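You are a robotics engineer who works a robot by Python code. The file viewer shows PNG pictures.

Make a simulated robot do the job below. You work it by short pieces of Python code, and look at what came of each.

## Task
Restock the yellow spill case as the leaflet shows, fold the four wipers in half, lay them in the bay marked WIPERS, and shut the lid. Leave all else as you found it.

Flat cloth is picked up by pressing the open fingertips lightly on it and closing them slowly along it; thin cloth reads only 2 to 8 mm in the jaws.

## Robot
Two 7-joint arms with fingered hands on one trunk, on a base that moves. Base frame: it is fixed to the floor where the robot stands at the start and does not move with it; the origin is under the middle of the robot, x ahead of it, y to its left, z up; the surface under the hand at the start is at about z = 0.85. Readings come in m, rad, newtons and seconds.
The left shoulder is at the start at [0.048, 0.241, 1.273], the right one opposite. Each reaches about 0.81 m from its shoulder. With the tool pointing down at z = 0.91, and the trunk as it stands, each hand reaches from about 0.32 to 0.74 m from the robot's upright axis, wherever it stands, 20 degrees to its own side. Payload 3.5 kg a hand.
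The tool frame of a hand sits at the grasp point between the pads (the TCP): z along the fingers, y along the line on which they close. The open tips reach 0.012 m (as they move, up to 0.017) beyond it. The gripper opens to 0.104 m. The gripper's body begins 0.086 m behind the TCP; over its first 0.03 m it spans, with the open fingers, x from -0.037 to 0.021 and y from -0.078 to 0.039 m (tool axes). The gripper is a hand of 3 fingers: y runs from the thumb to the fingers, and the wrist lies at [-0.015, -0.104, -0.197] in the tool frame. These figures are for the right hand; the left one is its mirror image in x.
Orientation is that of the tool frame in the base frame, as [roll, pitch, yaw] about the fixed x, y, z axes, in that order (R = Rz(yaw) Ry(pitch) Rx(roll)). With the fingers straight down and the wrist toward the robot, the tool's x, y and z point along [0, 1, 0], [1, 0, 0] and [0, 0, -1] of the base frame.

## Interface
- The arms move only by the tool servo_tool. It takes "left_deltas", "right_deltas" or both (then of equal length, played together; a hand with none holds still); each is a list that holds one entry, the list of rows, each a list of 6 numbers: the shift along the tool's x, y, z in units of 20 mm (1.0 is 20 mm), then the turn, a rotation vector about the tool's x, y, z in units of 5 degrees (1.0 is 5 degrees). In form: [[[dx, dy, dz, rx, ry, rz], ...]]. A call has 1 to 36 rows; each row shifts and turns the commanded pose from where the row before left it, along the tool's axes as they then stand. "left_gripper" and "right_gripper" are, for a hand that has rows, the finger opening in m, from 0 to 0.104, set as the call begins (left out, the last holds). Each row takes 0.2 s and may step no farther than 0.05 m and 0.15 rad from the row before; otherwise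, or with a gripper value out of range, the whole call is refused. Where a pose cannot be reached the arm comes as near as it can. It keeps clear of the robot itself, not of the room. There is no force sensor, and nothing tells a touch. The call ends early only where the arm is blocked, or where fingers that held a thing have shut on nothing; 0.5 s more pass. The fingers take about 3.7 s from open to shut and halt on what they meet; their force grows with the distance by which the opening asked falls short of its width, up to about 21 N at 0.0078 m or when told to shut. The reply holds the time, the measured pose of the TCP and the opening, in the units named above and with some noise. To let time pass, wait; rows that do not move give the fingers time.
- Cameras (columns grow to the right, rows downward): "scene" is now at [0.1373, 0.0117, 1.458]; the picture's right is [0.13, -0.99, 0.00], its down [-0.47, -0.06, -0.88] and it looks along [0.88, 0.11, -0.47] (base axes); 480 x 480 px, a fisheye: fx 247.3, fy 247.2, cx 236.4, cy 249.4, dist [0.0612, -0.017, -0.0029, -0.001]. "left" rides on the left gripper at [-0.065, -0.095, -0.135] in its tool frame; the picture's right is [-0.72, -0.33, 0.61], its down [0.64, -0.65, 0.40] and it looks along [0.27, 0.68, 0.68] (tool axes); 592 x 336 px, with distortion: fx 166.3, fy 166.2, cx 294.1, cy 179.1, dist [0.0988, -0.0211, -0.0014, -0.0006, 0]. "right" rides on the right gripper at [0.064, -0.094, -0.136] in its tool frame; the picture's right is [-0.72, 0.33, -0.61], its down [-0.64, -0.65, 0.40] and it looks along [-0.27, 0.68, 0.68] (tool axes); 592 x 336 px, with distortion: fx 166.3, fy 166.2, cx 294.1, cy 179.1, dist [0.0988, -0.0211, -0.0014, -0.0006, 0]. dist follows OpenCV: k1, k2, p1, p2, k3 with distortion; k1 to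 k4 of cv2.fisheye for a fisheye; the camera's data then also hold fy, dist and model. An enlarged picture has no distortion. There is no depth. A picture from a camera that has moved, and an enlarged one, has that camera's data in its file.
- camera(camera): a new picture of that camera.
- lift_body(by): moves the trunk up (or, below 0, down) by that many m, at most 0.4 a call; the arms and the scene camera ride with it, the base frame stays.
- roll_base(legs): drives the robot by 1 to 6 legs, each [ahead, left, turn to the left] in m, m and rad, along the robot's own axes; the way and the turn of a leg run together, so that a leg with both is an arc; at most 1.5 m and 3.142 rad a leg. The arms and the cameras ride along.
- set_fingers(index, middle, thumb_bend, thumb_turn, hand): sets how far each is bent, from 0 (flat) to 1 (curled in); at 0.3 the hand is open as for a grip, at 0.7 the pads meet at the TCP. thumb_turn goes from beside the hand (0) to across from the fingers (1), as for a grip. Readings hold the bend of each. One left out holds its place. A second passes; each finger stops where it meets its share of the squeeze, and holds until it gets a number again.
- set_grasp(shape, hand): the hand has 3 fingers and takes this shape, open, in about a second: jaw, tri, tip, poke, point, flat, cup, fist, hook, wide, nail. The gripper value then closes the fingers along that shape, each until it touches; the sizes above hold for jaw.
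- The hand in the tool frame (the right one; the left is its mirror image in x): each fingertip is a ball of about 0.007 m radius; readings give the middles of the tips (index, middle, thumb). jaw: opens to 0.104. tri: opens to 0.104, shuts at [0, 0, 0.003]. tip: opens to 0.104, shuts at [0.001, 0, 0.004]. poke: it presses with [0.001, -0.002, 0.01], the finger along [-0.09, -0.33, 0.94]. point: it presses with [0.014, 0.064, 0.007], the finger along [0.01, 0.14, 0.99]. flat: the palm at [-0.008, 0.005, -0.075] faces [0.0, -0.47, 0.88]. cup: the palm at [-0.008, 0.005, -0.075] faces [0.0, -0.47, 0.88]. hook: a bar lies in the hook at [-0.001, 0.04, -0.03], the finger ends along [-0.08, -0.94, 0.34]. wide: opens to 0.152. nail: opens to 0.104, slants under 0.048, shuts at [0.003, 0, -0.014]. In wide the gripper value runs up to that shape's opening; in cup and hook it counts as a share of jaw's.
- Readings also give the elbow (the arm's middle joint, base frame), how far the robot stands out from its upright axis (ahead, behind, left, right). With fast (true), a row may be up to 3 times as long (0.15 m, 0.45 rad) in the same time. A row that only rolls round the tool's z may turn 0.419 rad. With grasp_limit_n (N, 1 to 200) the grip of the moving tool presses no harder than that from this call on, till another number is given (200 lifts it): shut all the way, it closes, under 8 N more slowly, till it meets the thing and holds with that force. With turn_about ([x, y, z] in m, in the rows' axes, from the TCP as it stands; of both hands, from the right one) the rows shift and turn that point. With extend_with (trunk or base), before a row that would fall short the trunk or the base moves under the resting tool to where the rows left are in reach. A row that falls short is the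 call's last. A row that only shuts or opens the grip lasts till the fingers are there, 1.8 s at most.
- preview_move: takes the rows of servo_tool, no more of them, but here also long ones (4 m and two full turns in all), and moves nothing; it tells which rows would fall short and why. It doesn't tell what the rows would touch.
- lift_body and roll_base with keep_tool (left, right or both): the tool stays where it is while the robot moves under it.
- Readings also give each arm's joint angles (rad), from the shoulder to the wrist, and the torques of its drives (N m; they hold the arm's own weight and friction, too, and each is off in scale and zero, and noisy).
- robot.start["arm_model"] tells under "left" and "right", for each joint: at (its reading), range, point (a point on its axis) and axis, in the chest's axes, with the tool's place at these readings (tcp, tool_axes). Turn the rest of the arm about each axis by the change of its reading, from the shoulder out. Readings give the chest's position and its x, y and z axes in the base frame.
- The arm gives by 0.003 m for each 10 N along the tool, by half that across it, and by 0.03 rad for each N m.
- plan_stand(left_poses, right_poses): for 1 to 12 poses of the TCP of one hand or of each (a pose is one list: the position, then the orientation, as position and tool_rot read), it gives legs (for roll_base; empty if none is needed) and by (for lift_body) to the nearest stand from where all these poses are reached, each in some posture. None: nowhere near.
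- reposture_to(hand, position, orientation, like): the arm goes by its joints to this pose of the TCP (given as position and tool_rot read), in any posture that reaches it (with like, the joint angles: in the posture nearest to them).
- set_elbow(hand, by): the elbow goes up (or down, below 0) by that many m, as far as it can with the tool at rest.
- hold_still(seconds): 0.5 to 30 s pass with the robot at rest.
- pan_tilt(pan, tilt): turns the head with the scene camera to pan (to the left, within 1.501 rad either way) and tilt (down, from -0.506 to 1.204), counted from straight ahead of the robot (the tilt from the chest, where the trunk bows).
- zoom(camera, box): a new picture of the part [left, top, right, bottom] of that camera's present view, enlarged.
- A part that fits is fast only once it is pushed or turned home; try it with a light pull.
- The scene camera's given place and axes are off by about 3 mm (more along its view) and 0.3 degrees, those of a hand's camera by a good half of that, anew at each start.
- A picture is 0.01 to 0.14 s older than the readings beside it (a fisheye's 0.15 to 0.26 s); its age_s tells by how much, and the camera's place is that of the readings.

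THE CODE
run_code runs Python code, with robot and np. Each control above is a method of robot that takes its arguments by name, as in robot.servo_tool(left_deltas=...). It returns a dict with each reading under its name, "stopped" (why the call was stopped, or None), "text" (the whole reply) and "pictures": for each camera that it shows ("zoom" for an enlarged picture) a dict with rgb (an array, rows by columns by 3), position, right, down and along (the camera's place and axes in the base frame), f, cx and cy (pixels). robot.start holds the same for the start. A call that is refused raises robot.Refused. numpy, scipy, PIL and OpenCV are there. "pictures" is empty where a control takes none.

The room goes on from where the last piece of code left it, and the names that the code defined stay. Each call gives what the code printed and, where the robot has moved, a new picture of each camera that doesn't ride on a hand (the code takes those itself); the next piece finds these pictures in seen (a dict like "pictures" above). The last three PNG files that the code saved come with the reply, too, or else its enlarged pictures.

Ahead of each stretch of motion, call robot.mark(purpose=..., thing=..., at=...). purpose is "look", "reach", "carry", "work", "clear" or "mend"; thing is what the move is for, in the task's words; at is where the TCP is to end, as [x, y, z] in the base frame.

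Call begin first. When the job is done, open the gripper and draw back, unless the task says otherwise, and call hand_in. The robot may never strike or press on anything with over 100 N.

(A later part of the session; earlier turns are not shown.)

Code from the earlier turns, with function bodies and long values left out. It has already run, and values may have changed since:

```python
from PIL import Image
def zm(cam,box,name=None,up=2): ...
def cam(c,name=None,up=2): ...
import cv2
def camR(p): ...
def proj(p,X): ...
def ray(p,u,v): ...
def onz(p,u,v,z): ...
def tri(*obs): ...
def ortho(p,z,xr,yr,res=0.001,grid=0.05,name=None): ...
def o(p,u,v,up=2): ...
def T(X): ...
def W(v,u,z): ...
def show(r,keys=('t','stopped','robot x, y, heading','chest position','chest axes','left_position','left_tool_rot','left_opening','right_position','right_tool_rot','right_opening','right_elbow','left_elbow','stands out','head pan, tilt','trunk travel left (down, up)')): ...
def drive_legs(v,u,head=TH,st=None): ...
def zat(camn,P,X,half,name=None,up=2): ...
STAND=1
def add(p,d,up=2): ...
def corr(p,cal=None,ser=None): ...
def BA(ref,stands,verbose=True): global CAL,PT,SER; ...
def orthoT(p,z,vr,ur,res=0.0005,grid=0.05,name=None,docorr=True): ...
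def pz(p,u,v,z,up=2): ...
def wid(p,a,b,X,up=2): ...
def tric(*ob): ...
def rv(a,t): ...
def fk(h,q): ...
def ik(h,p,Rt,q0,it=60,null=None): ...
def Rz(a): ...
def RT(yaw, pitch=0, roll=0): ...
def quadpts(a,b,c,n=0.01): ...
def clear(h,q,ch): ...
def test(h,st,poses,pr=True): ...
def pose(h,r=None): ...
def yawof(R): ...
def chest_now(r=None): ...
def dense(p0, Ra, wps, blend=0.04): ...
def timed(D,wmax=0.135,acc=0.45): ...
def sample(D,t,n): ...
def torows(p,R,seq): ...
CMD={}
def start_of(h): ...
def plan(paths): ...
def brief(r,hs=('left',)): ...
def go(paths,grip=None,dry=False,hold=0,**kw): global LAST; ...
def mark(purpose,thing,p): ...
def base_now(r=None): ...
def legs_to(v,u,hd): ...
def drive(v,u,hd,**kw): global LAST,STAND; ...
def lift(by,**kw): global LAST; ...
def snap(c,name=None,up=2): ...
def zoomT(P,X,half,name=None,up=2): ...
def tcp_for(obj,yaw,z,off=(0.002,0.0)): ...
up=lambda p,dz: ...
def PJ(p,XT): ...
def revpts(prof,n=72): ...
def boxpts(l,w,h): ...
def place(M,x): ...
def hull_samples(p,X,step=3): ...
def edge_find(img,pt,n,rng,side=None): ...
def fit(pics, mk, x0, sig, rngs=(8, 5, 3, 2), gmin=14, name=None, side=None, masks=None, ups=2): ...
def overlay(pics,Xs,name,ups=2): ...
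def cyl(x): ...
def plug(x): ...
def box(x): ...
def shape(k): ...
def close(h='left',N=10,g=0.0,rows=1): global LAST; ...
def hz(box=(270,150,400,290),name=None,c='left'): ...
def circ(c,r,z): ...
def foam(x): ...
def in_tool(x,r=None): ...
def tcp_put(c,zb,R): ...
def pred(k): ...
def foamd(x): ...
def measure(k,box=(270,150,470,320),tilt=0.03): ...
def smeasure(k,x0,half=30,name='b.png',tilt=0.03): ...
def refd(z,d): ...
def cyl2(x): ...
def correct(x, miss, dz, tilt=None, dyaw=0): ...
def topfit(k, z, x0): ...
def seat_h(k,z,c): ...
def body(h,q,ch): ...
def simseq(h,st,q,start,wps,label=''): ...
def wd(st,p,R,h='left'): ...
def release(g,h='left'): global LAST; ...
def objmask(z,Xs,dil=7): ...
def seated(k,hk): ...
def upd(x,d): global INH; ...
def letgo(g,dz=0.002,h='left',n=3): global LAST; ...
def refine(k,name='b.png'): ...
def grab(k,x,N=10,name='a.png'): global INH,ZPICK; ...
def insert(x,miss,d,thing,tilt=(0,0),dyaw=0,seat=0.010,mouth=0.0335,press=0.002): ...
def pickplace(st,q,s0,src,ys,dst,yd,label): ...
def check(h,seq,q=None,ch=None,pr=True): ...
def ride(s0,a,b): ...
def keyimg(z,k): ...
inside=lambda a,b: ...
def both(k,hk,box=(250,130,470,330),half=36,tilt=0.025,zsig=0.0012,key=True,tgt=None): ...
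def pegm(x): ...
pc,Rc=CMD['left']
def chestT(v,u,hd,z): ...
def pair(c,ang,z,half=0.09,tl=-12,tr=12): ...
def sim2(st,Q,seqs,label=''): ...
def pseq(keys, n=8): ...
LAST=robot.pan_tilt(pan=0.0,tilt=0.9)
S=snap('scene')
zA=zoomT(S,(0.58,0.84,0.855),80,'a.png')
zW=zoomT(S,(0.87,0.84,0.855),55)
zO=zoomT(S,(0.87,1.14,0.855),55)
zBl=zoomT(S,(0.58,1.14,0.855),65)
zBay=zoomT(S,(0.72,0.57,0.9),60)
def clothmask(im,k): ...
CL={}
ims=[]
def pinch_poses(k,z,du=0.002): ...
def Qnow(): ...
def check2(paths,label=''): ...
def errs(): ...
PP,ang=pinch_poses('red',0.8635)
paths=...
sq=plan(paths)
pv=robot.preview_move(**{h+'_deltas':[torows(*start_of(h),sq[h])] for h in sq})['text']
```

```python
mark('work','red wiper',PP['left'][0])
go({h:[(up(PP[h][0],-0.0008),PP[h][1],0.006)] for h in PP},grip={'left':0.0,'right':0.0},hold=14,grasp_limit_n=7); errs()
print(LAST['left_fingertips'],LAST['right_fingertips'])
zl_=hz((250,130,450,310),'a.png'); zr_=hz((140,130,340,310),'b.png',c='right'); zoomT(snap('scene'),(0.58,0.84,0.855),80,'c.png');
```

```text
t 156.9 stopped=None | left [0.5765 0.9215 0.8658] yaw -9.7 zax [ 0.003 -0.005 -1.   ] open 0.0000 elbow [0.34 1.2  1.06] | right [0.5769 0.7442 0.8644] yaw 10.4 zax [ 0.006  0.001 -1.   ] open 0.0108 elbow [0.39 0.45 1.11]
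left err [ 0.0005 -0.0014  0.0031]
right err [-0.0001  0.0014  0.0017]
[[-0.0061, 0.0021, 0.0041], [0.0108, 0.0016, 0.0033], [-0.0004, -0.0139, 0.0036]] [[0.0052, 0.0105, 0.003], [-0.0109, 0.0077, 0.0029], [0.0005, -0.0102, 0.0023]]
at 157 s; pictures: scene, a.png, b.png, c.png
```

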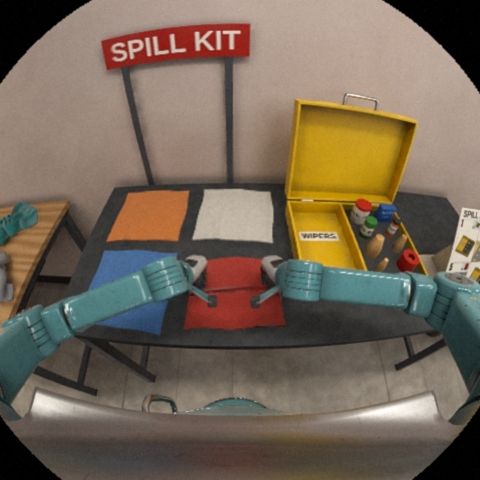

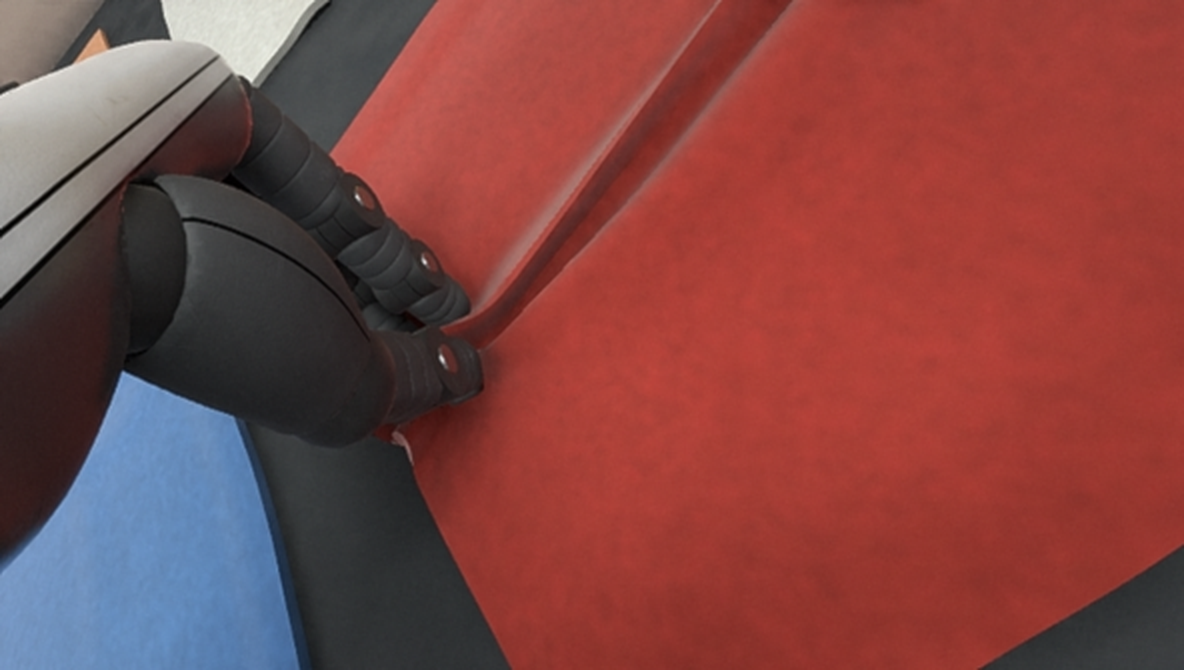

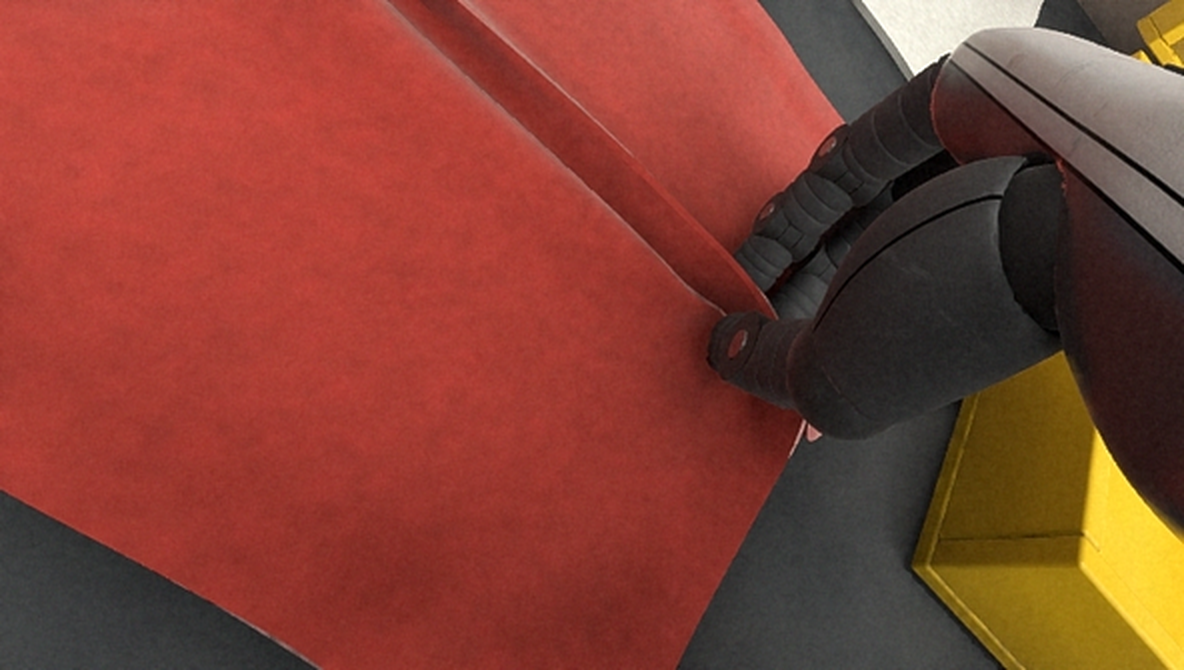

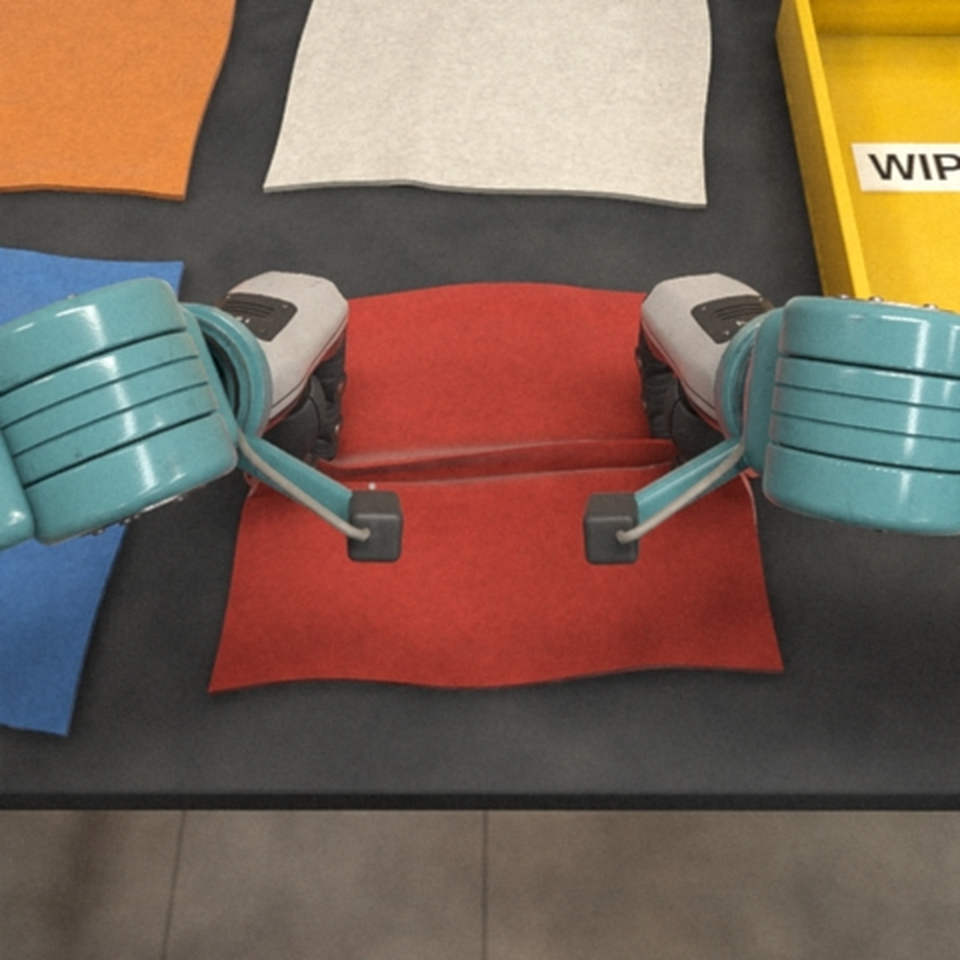

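```python
mark('work','red wiper',up(PP['left'][0],0.15))
paths={h:[(up(PP[h][0],0.02),PP[h][1],0.008,0.005),(up(PP[h][0],0.15),PP[h][1],0.022)] for h in PP}
check2(paths)
go(paths,grip={'left':0.0,'right':0.0},grasp_limit_n=16); errs()
print(LAST['left_fingertips'],LAST['right_fingertips'])
pL=snap('left','a.png'); pR=snap('right','b.png'); zoomT(snap('scene'),(0.58,0.84,0.93),80,'c.png');
```

```text
ik 0.000 0.000 env 0.259 arms 0.033 j6 L 1.30..1.68 R 1.21..1.51 L [ 0.9  0.5 -1.   2.1  0.5 -1.7  1. ] R [ 1.2  0.6 -1.4  2.1 -2.5  1.5 -1.9]
t 159.4 stopped=None | left [0.5752 0.9227 1.0138] yaw -9.7 zax [-0.  0. -1.] open 0.0000 elbow [0.39 1.2  1.11] | right [0.5765 0.7432 1.0143] yaw 10.2 zax [ 0.002 -0.003 -1.   ] open 0.0025 elbow [0.42 0.44 1.18]
left err [-0.0008 -0.0002  0.0003]
right err [-0.0005  0.0003  0.0008]
[[-0.0083, 0.0021, 0.0042], [0.0096, 0.0003, 0.0037], [-0.0022, -0.0117, 0.0037]] [[0.0068, 0.0091, 0.0029], [-0.0103, 0.0052, 0.0041], [0.0016, -0.0083, 0.0016]]
at 160 s; pictures: scene, a.png, b.png, c.png
```

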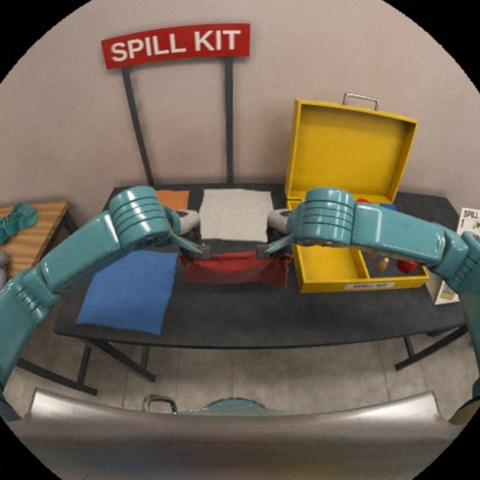

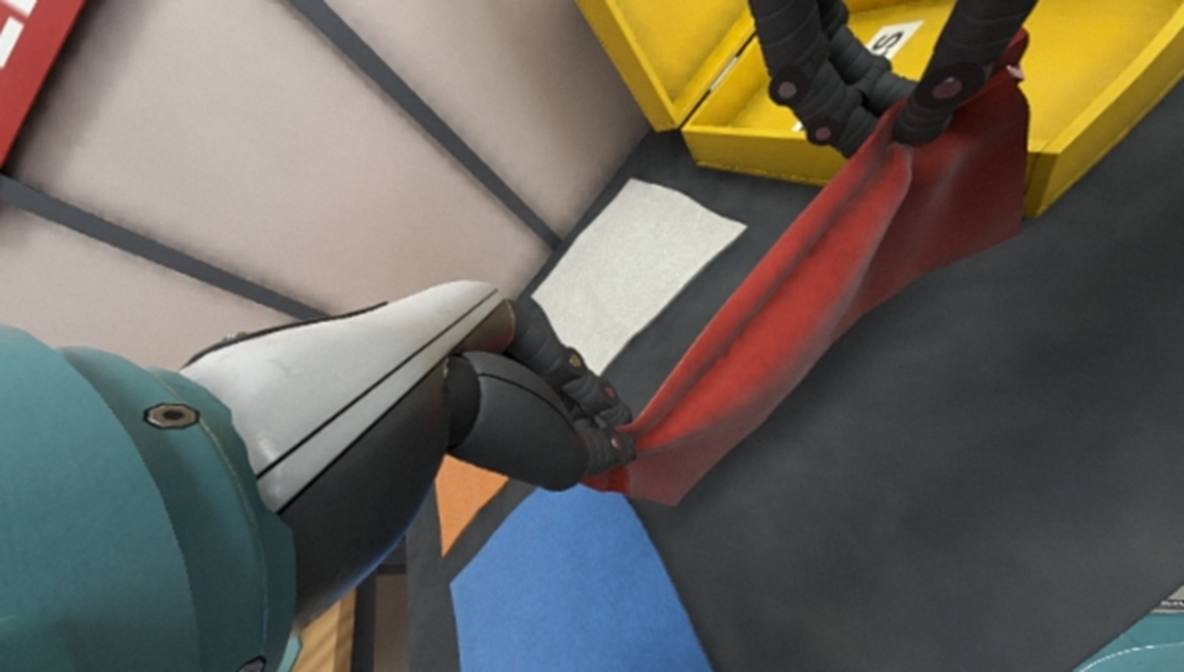

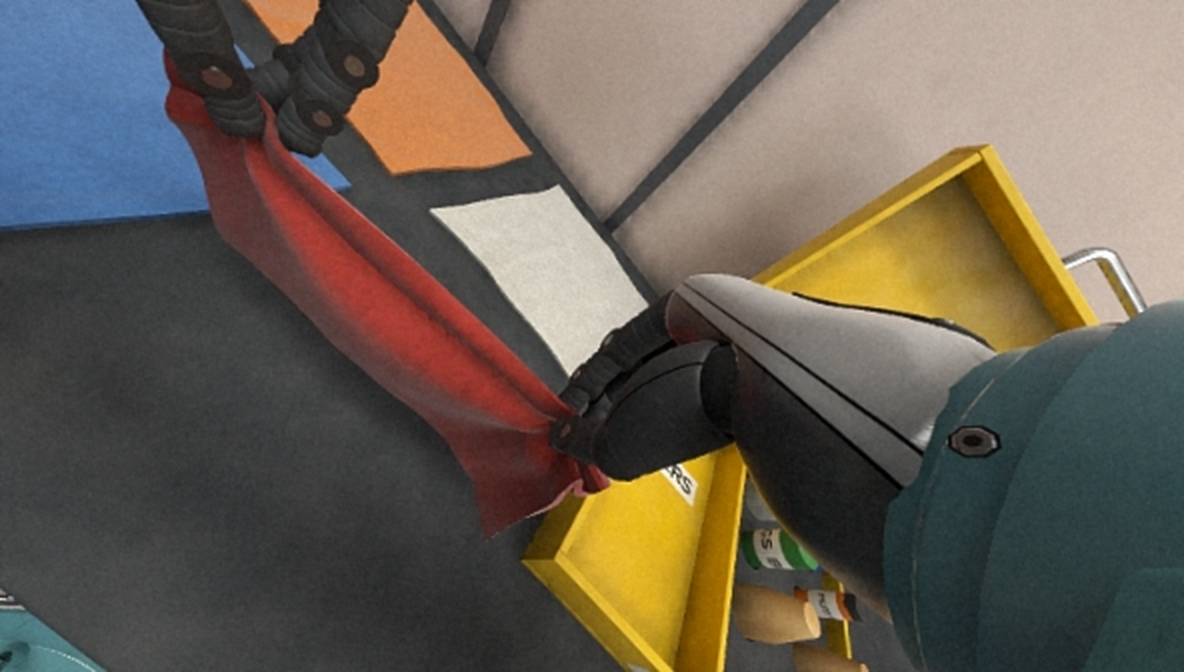

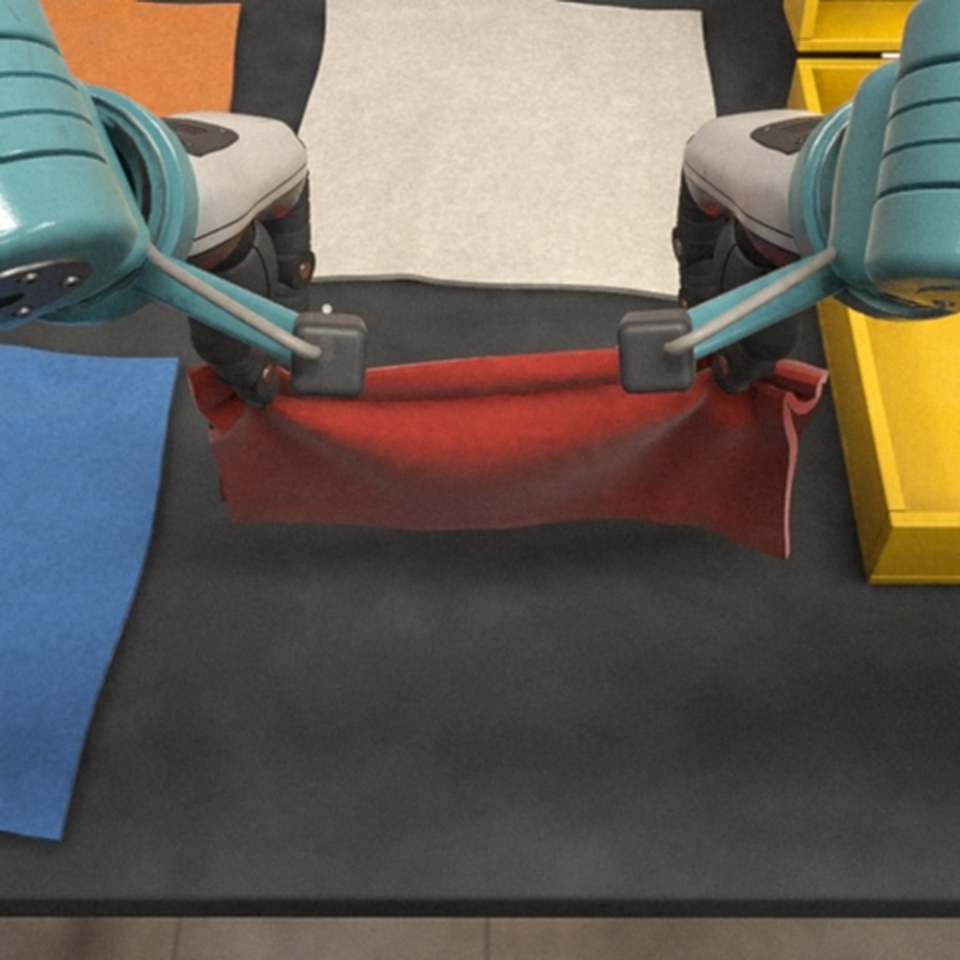

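```python
zc_=zoomT(snap('scene'),(0.58,0.84,0.93),80)
print('R corner',tric(o(zc_,786,557),o(pR,488,540),o(pL,1020,236)))
print('L corner',tric(o(zc_,230,521),o(pL,676,505),o(pR,215,232)))
zl_=zm('left',[420,0,560,140],'a.png'); zr_=zm('right',[50,0,190,140],'b.png')
LS=(0.24,0.82,-37,1.279)
def to_stand(P,a,b): 
    Q=Rz(np.radians(b[2]-a[2])); return {h:(Q@(P[h][0]-[a[0],a[1],0])+[b[0],b[1],0],Q@P[h][1]) for h in P}
def pairpath(c0,a0,z0,t0,c1,a1,z1,t1,half,speed=0.03,n=6):
    out={'left':[],'right':[]}
    for s in np.linspace(0,1,n+1)[1:]:
        P=pair((1-s)*np.array(c0)+s*np.array(c1),(1-s)*a0+s*a1,(1-s)*z0+s*z1,half,*((1-s)*np.array(t0)+s*np.array(t1)))
        for h in out: out[h].append((*P[h],speed,0.05))
    return out
B=(*base_now()[0],base_now()[1],1.279)
PRE=pair((0.7225,0.605),-90,0.985,0.09,3,23); PR=to_stand(PRE,LS,B); cR=(PR['left'][0]+PR['right'][0])[:2]/2; aR=-90-LS[2]+B[2]; print(cR,aR)
sq=pseq([(0.5765,0.833,0,1.0135,.09,-10,10),(*cR,aR,0.985,.09,3,23)],12)
Q=sim2(chest_now(),Qnow(),sq,'turn')
Q=sim2(LS,Q,pseq([(0.7225,0.605,-90,0.985,.09,3,23),(0.7225,0.555,-90,0.935,.09,3,23),(0.7225,0.52,-90,0.895,.09,3,23)]),'lay')
```

```text
R corner (array([0.5439, 0.7106, 0.9091]), [0.0016, 0.0035, 0.0023])
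L corner (array([0.5634, 0.9506, 0.908 ]), [0.0011, 0.0008, 0.0008])
[0.6419 0.9483] -53.21204746652921
turn     ik 0.000 0.002 env 0.267 arms 0.033 j6 L 1.11..1.59 R 1.58..1.99 L [ 1.1  0.6 -0.9  1.3  1.3 -1.1 -0.4] R [ 1.2 -0.1 -1.4  1.5 -2.6  2.  -1.2]
lay      ik 0.000 0.000 env 0.043 arms 0.037 j6 L 0.90..1.10 R 1.69..1.97 L [ 1.1  0.2 -1.   0.7  1.3 -0.9 -0.7] R [ 1.1  0.1 -1.5  1.4 -2.7  1.7 -1.3]
at 161 s; pictures: a.png, b.png
```

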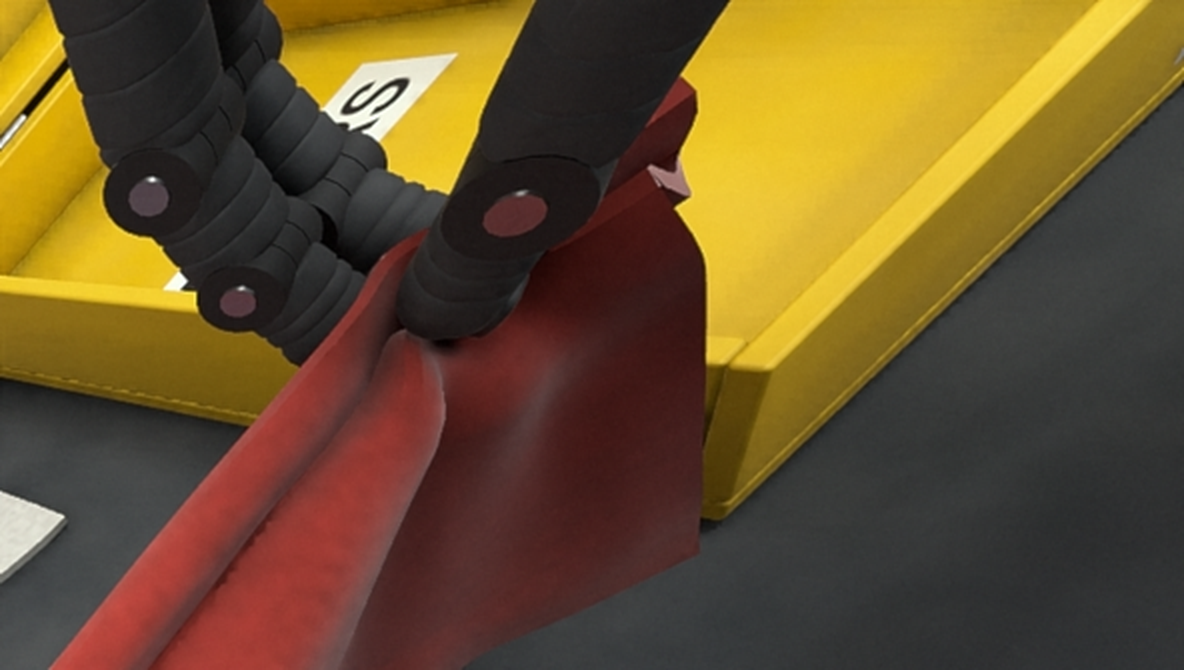

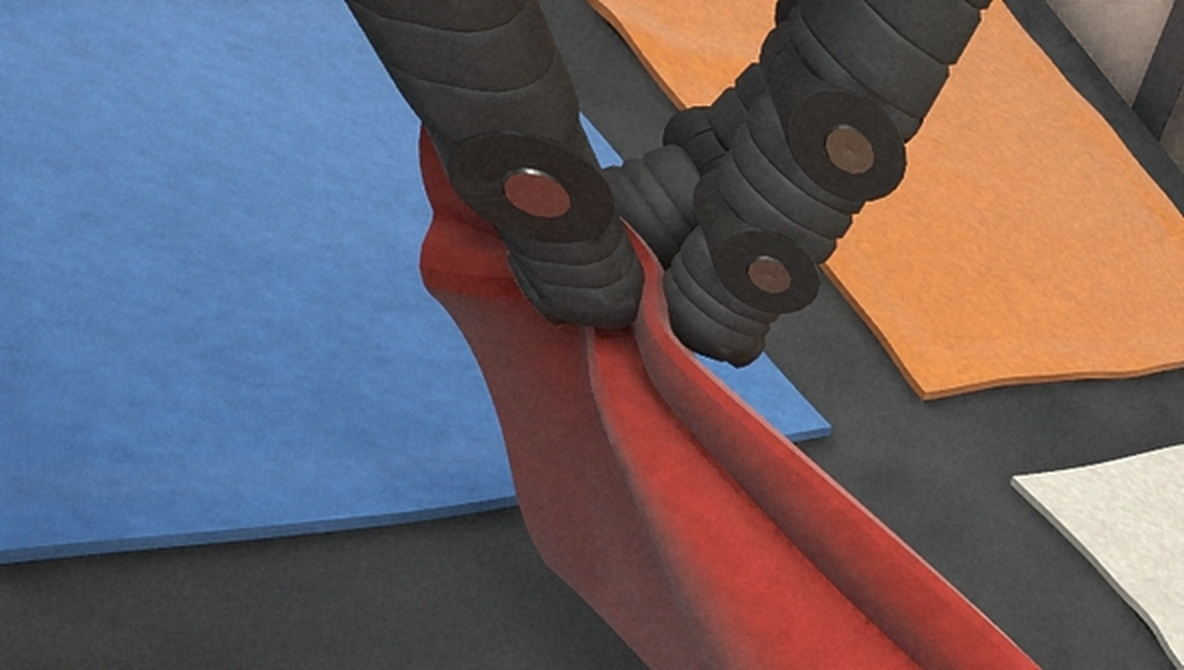

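```python
LS=(0.24,0.835,-38,1.279); TW=(3,25)
def turn_paths(c0,a0,z0,t0=(-10,10),zc=0.985,uc=0.618,half=0.09):
    B=(*base_now()[0],base_now()[1],1.279)
    PR=to_stand(pair((0.7225,uc),-90,zc,half,*TW),LS,B); cR=(PR['left'][0]+PR['right'][0])[:2]/2; aR=-90-LS[2]+B[2]
    return pseq([(*c0,a0,z0,half,*t0),(*cR,aR,zc,half,*TW)],14)
def ease(keys,n):
    K=np.array(keys,float); out={'left':[],'right':[]}; s=np.linspace(0,1,n+1)[1:]; s=0.5*s+0.5*(3*s**2-2*s**3)
    for t in s*(len(K)-1):
        i=min(int(t),len(K)-2); k=K[i]+(t-i)*(K[i+1]-K[i]); P=pair(k[:2],*k[2:])
        for h in out: out[h].append(P[h])
    return out
def pair_now():
    a,b=start_of('left'),start_of('right'); d=a[0]-b[0]; ang=np.degrees(np.arctan2(-d[0],d[1])); c=(a[0]+b[0])/2
    return (c[0],c[1],ang,c[2],np.linalg.norm(d[:2])/2,yawof(a[1])-ang,yawof(b[1])-ang)
def play(sq,dry=False,grip=None,**kw):
    global LAST
    rows={h+'_deltas':[torows(*start_of(h),sq[h])] for h in sq}
    pv=robot.preview_move(**rows)['text']
    if dry or 'fall short' in pv: print(pv)
    if dry: return
    assert 'fall short' not in pv
    if grip: rows.update({h+'_gripper':float(g) for h,g in grip.items()})
    LAST=robot.servo_tool(**rows,**kw); brief(LAST,tuple(sq))
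    if LAST['stopped']: CMD.clear(); print(LAST['text'][:500]); raise RuntimeError('stopped')
    for h in sq: CMD[h]=sq[h][-1]
def pre_key(zc=0.985,uc=0.618,half=0.09):
    B=(*base_now()[0],base_now()[1],1.279)
    PR=to_stand(pair((0.7225,uc),-90,zc,half,*TW),LS,B); cR=(PR['left'][0]+PR['right'][0])[:2]/2
    return (*cR,-90-LS[2]+B[2],zc,half,*TW)
sq=ease([pair_now(),pre_key()],13); sim2(chest_now(),Qnow(),sq,'turn')
mark('carry','red wiper',(0.8125,0.52,0.895))
play(sq); print(LAST['left_joint angles'],LAST['right_joint angles']); errs()
pL=snap('left','a.png'); pR=snap('right','b.png'); zoomT(snap('scene'),(0.65,0.93,0.93),80,'c.png');
```

```text
turn     ik 0.000 0.000 env 0.265 arms 0.033 j6 L 1.11..1.64 R 1.54..1.98 L [ 1.1  0.6 -0.9  1.3  1.3 -1.1 -0.3] R [ 1.2 -0.1 -1.4  1.5 -2.7  2.  -1.3]
t 163.9 stopped=None | left [0.7121 1.011  0.9853] yaw -48.9 zax [-0.003 -0.002 -1.   ] open 0.0000 elbow [0.41 1.22 1.15] | right [0.5696 0.9006 0.9855] yaw -27.4 zax [ 0. -0. -1.] open 0.0025 elbow [0.46 0.66 1.21]
[1.087, 0.606, -0.932, 1.34, 1.264, -1.114, -0.335] [1.412, -0.127, -1.648, 1.499, -2.363, 1.836, -1.086]
left err [-0.      0.0002  0.0003]
right err [-0.0003  0.0001  0.0005]
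at 165 s; pictures: scene, a.png, b.png, c.png
```

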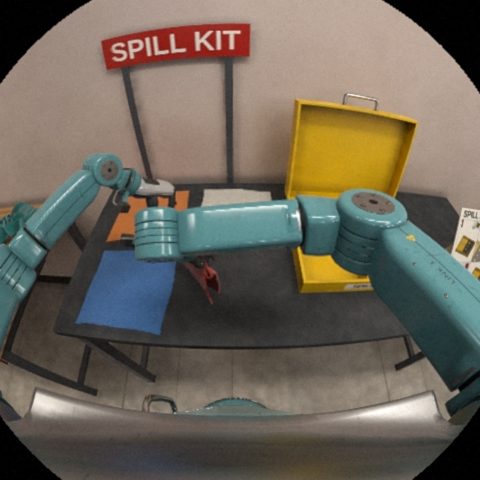

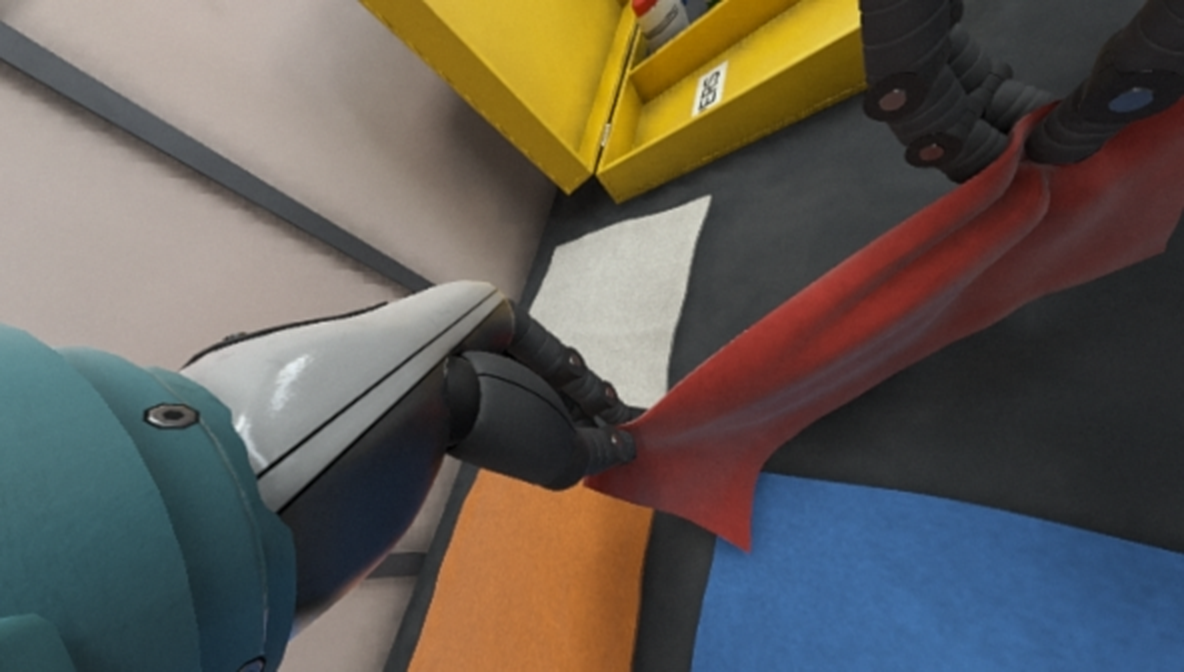

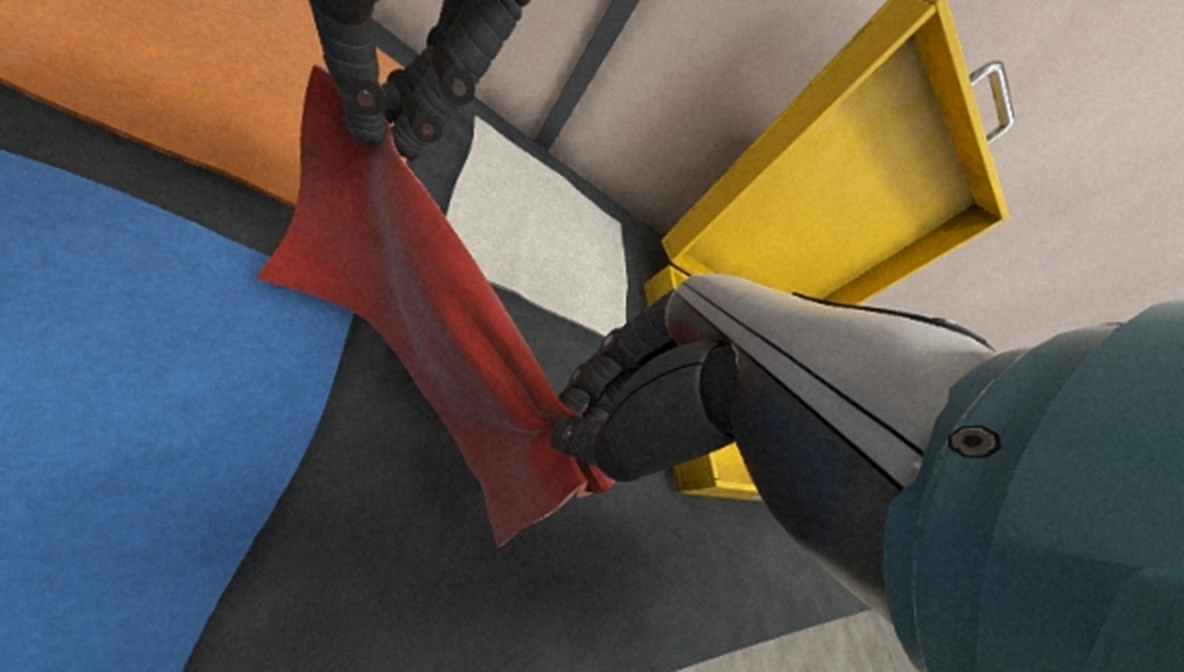

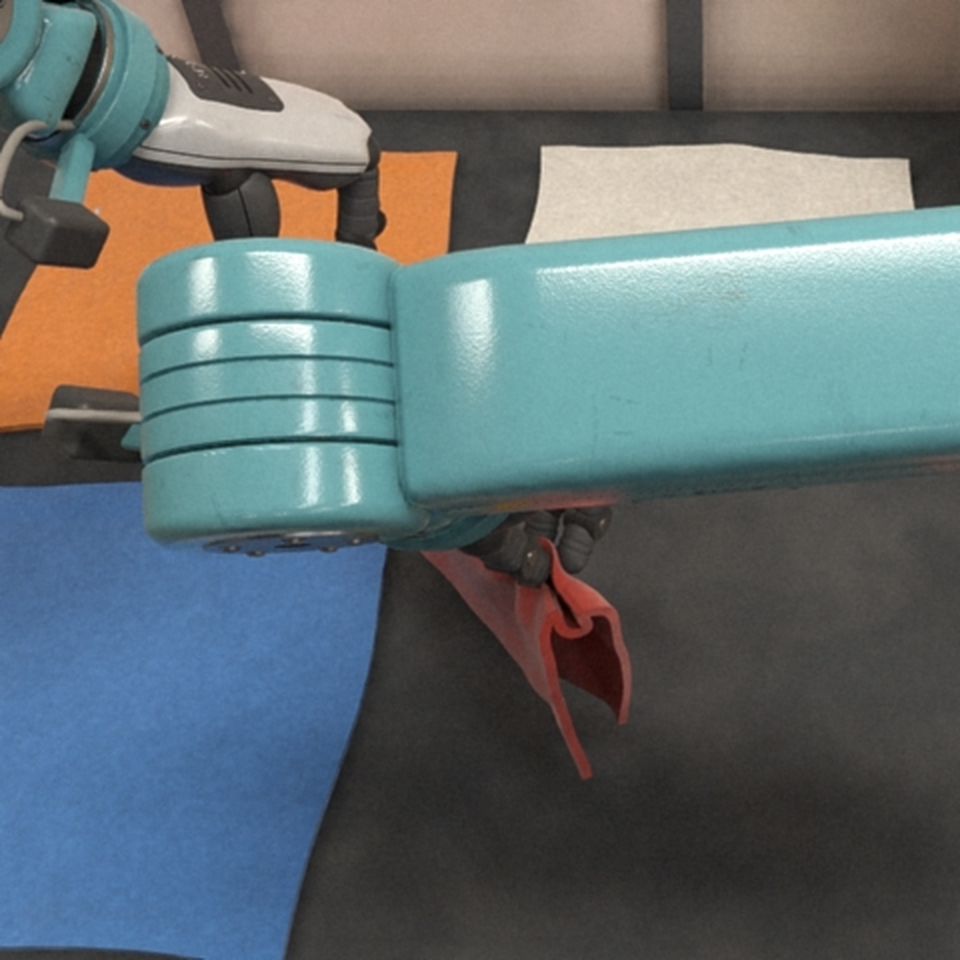

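```python
print('L corner',tric(o(pR,257,278),o(pL,751,553)),'R corner',tric(o(pR,500,547),o(pL,1165,252)))
drive(*LS[:3])
pL=snap('left','a.png'); pR=snap('right','b.png'); print(pair_now())
```

```text
L corner (array([0.6761, 1.0548, 0.8597]), [0.0005, 0.0005]) R corner (array([0.5172, 0.8875, 0.8801]), [0.001, 0.001])
base (array([0.2382, 0.8358]), np.float64(-37.58689406991672))
t 168.2 stopped=None | left [0.812  0.6232 0.9852] yaw -86.7 zax [-0.004  0.    -1.   ] open 0.0000 elbow [0.7  0.98 1.15] | right [0.6321 0.6215 0.9851] yaw -64.7 zax [ 0. -0. -1.] open 0.0022 elbow [0.4  0.49 1.21]
(np.float64(0.7220396682662678), np.float64(0.6223563106853967), np.float64(-89.48582515565126), np.float64(0.98515), np.float64(0.08996110270555825), np.float64(2.7998144815687596), np.float64(24.801487171268988))
at 168 s; pictures: scene, a.png, b.png
```

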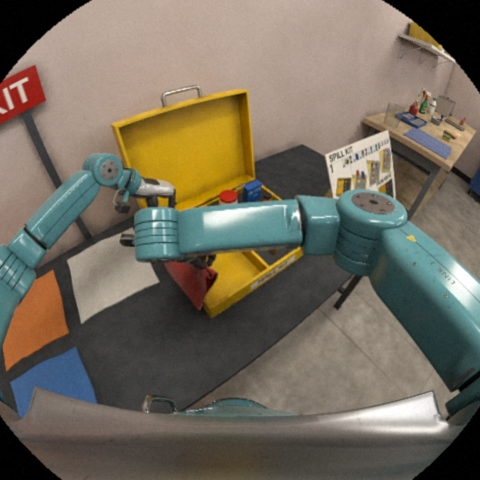

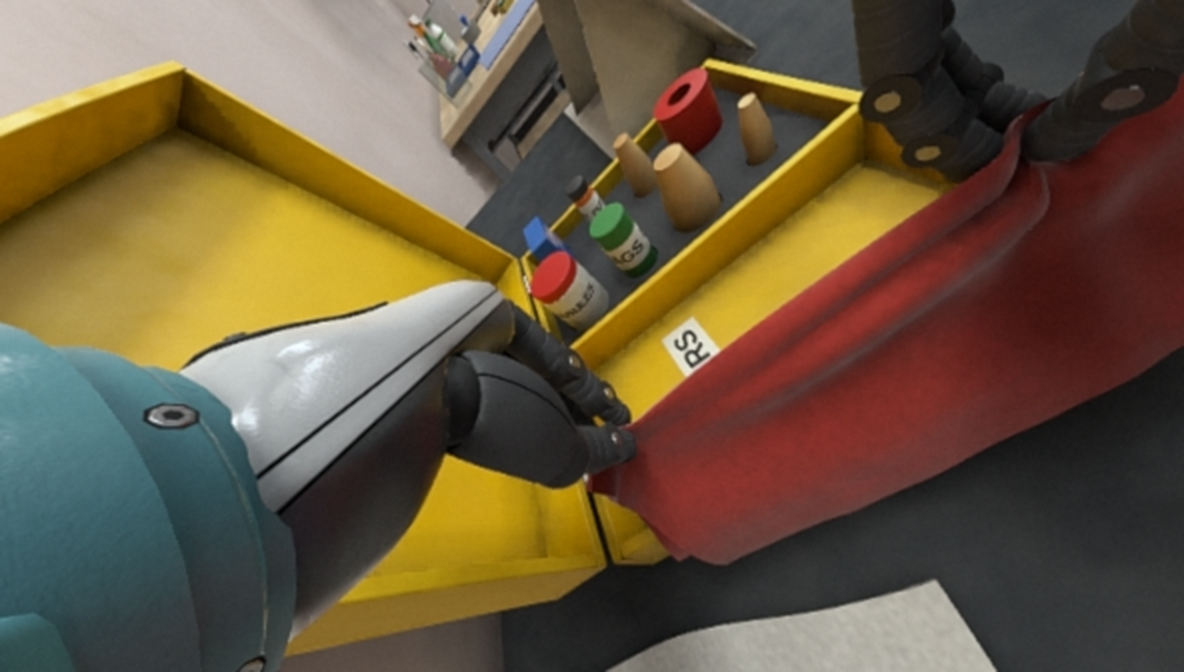

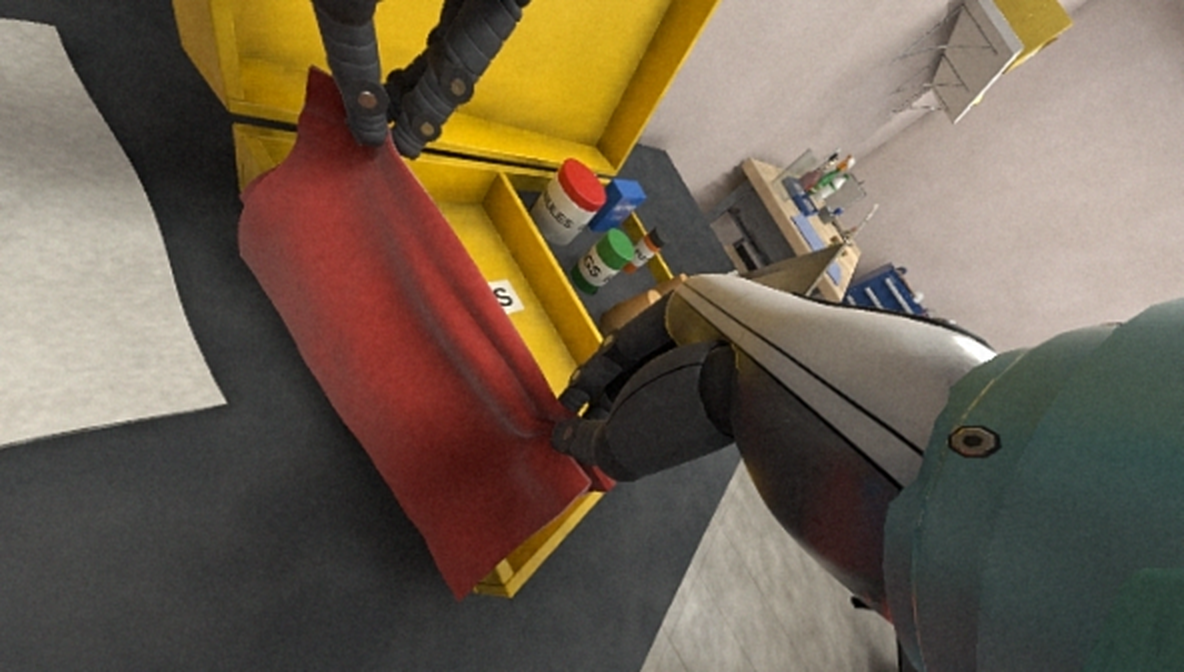

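```python
k0=pair_now()
sq=ease([k0,(0.7225,0.56,-90,0.955,.09,*TW),(0.7225,0.506,-90,0.926,.09,*TW)],10); sim2(chest_now(),Qnow(),sq,'lay')
play(sq); errs()
pL=snap('left','a.png'); pR=snap('right','b.png'); zoomT(snap('scene'),(0.68,0.58,0.89),55,'c.png');
```

```text
lay      ik 0.000 0.000 env 0.050 arms 0.041 j6 L 0.93..1.10 R 1.57..1.82 L [ 1.2  0.1 -1.   0.5  1.3 -0.9 -0.7] R [ 1.4  0.1 -1.7  1.5 -2.4  1.6 -1.2]
t 170.9 stopped=None | left [0.8124 0.5061 0.9265] yaw -87.3 zax [ 0.    -0.004 -1.   ] open 0.0000 elbow [0.65 0.83 1.17] | right [0.6328 0.5065 0.9263] yaw -65.1 zax [-0.001  0.001 -1.   ] open 0.0022 elbow [0.36 0.43 1.19]
left err [-0.0001  0.0001  0.0005]
right err [0.0003 0.0005 0.0003]
at 171 s; pictures: scene, a.png, b.png, c.png
```

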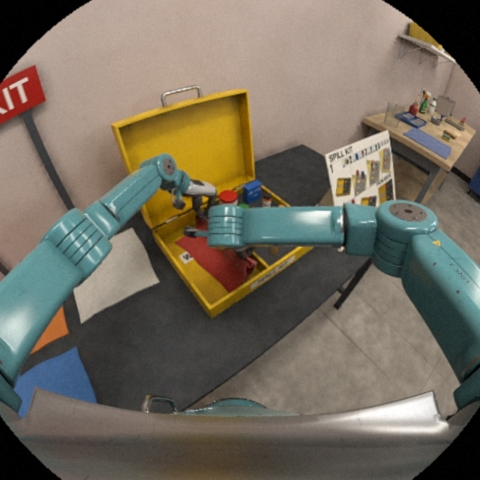

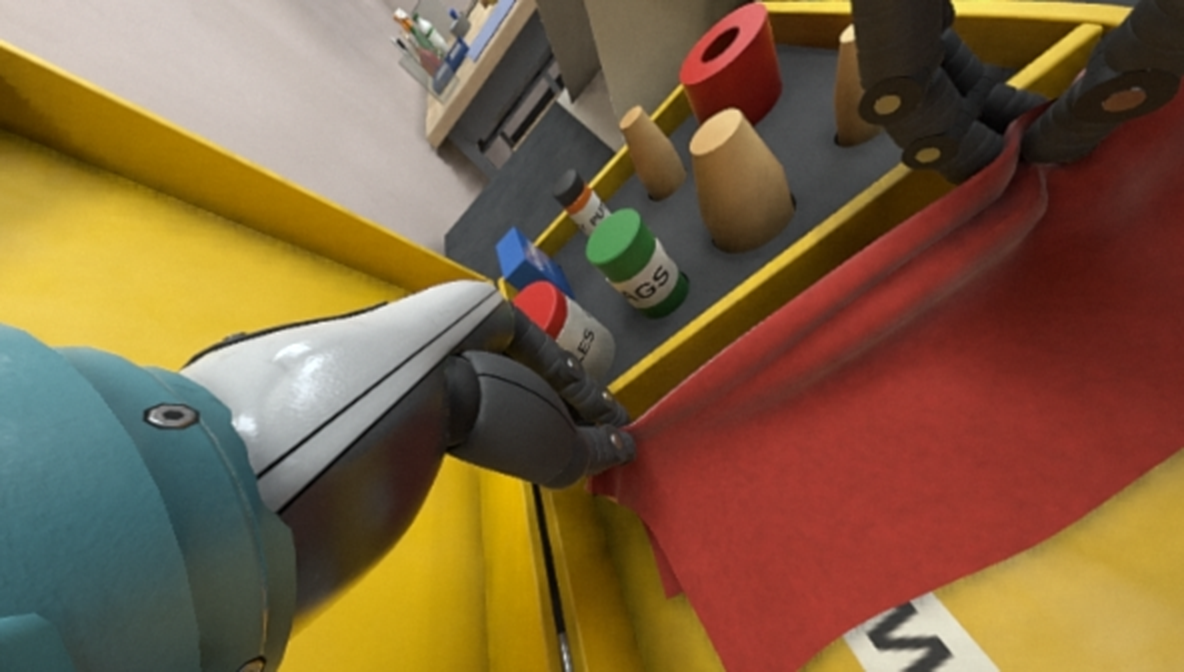

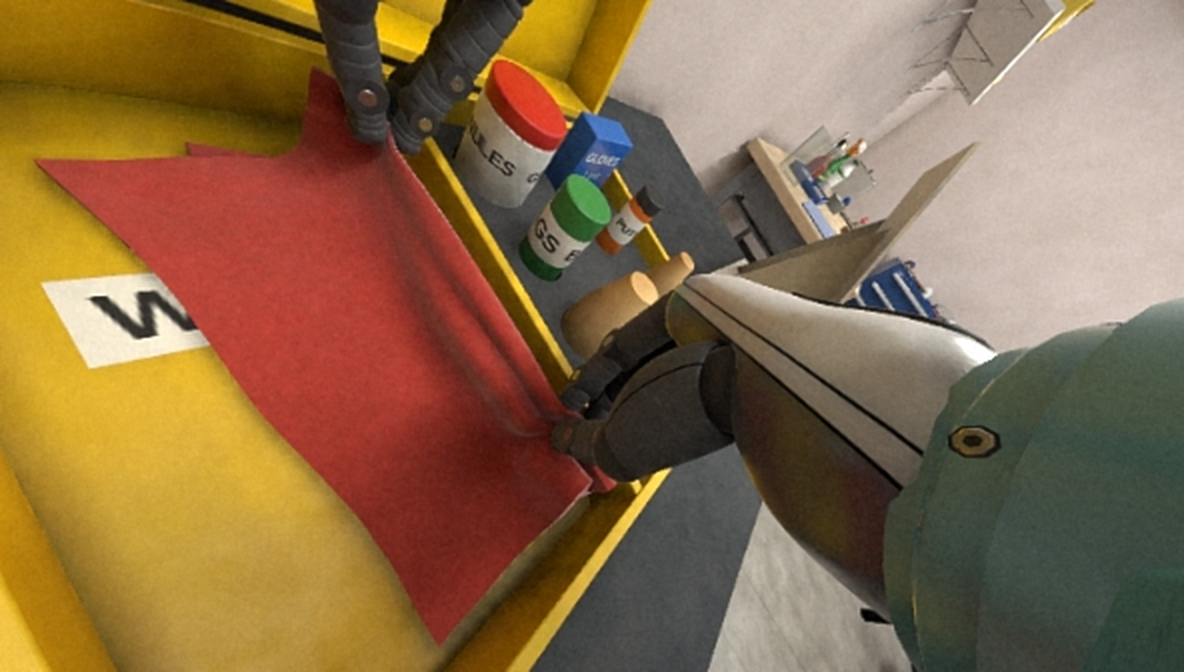

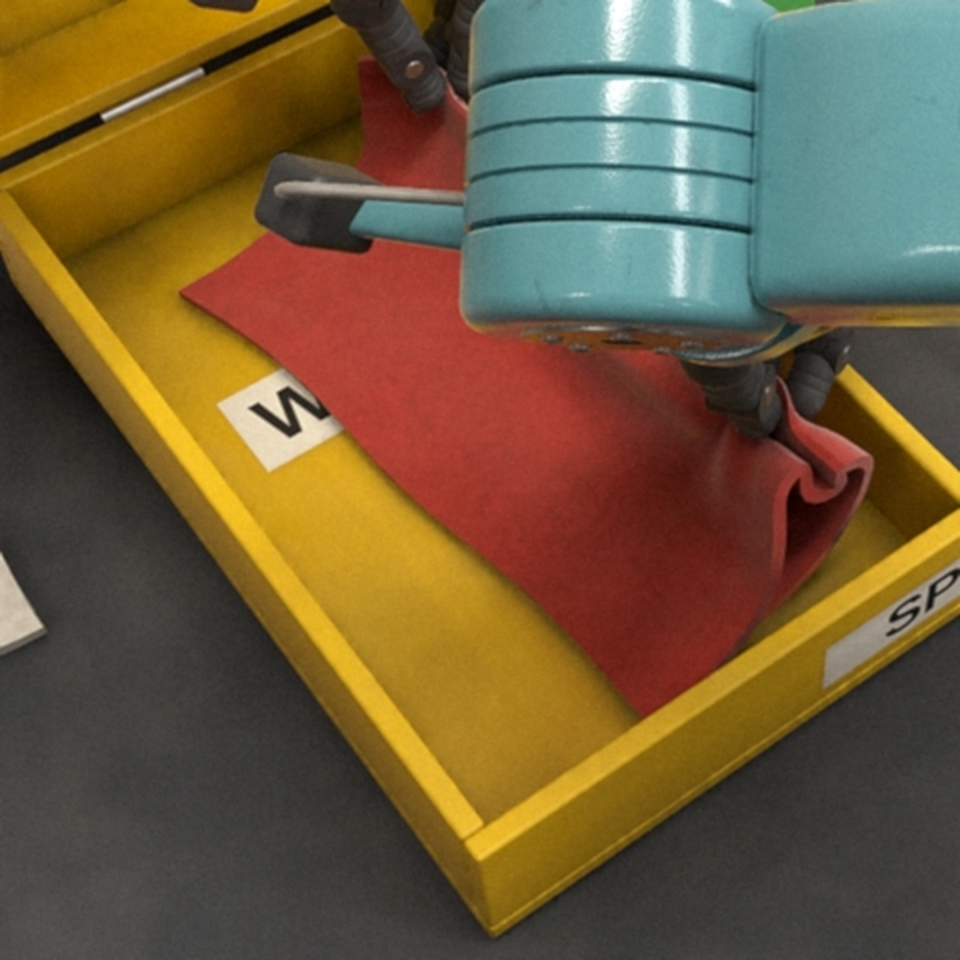

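```python
print('top far',pz(pR,36,160,0.865),'bottom far',pz(pR,187,145,0.864),pz(pL,668,598,0.864),'top near',pz(pR,441,646,0.865))
z1=zm('right',[150,170,330,336],'a.png'); z1.update(cam='right',stand=STAND)
z2=zm('right',[0,20,220,150],'b.png'); z2.update(cam='right',stand=STAND)
orthoT(pR,0.865,(0.55,0.9),(0.45,0.70),res=0.0005,name='c.png');
```

```text
top far [0.8314 0.6183 0.865 ] bottom far [0.8462 0.5733 0.864 ] [0.8459 0.5715 0.864 ] top near [0.5822 0.5867 0.865 ]
at 171 s; pictures: a.png, b.png, c.png
```

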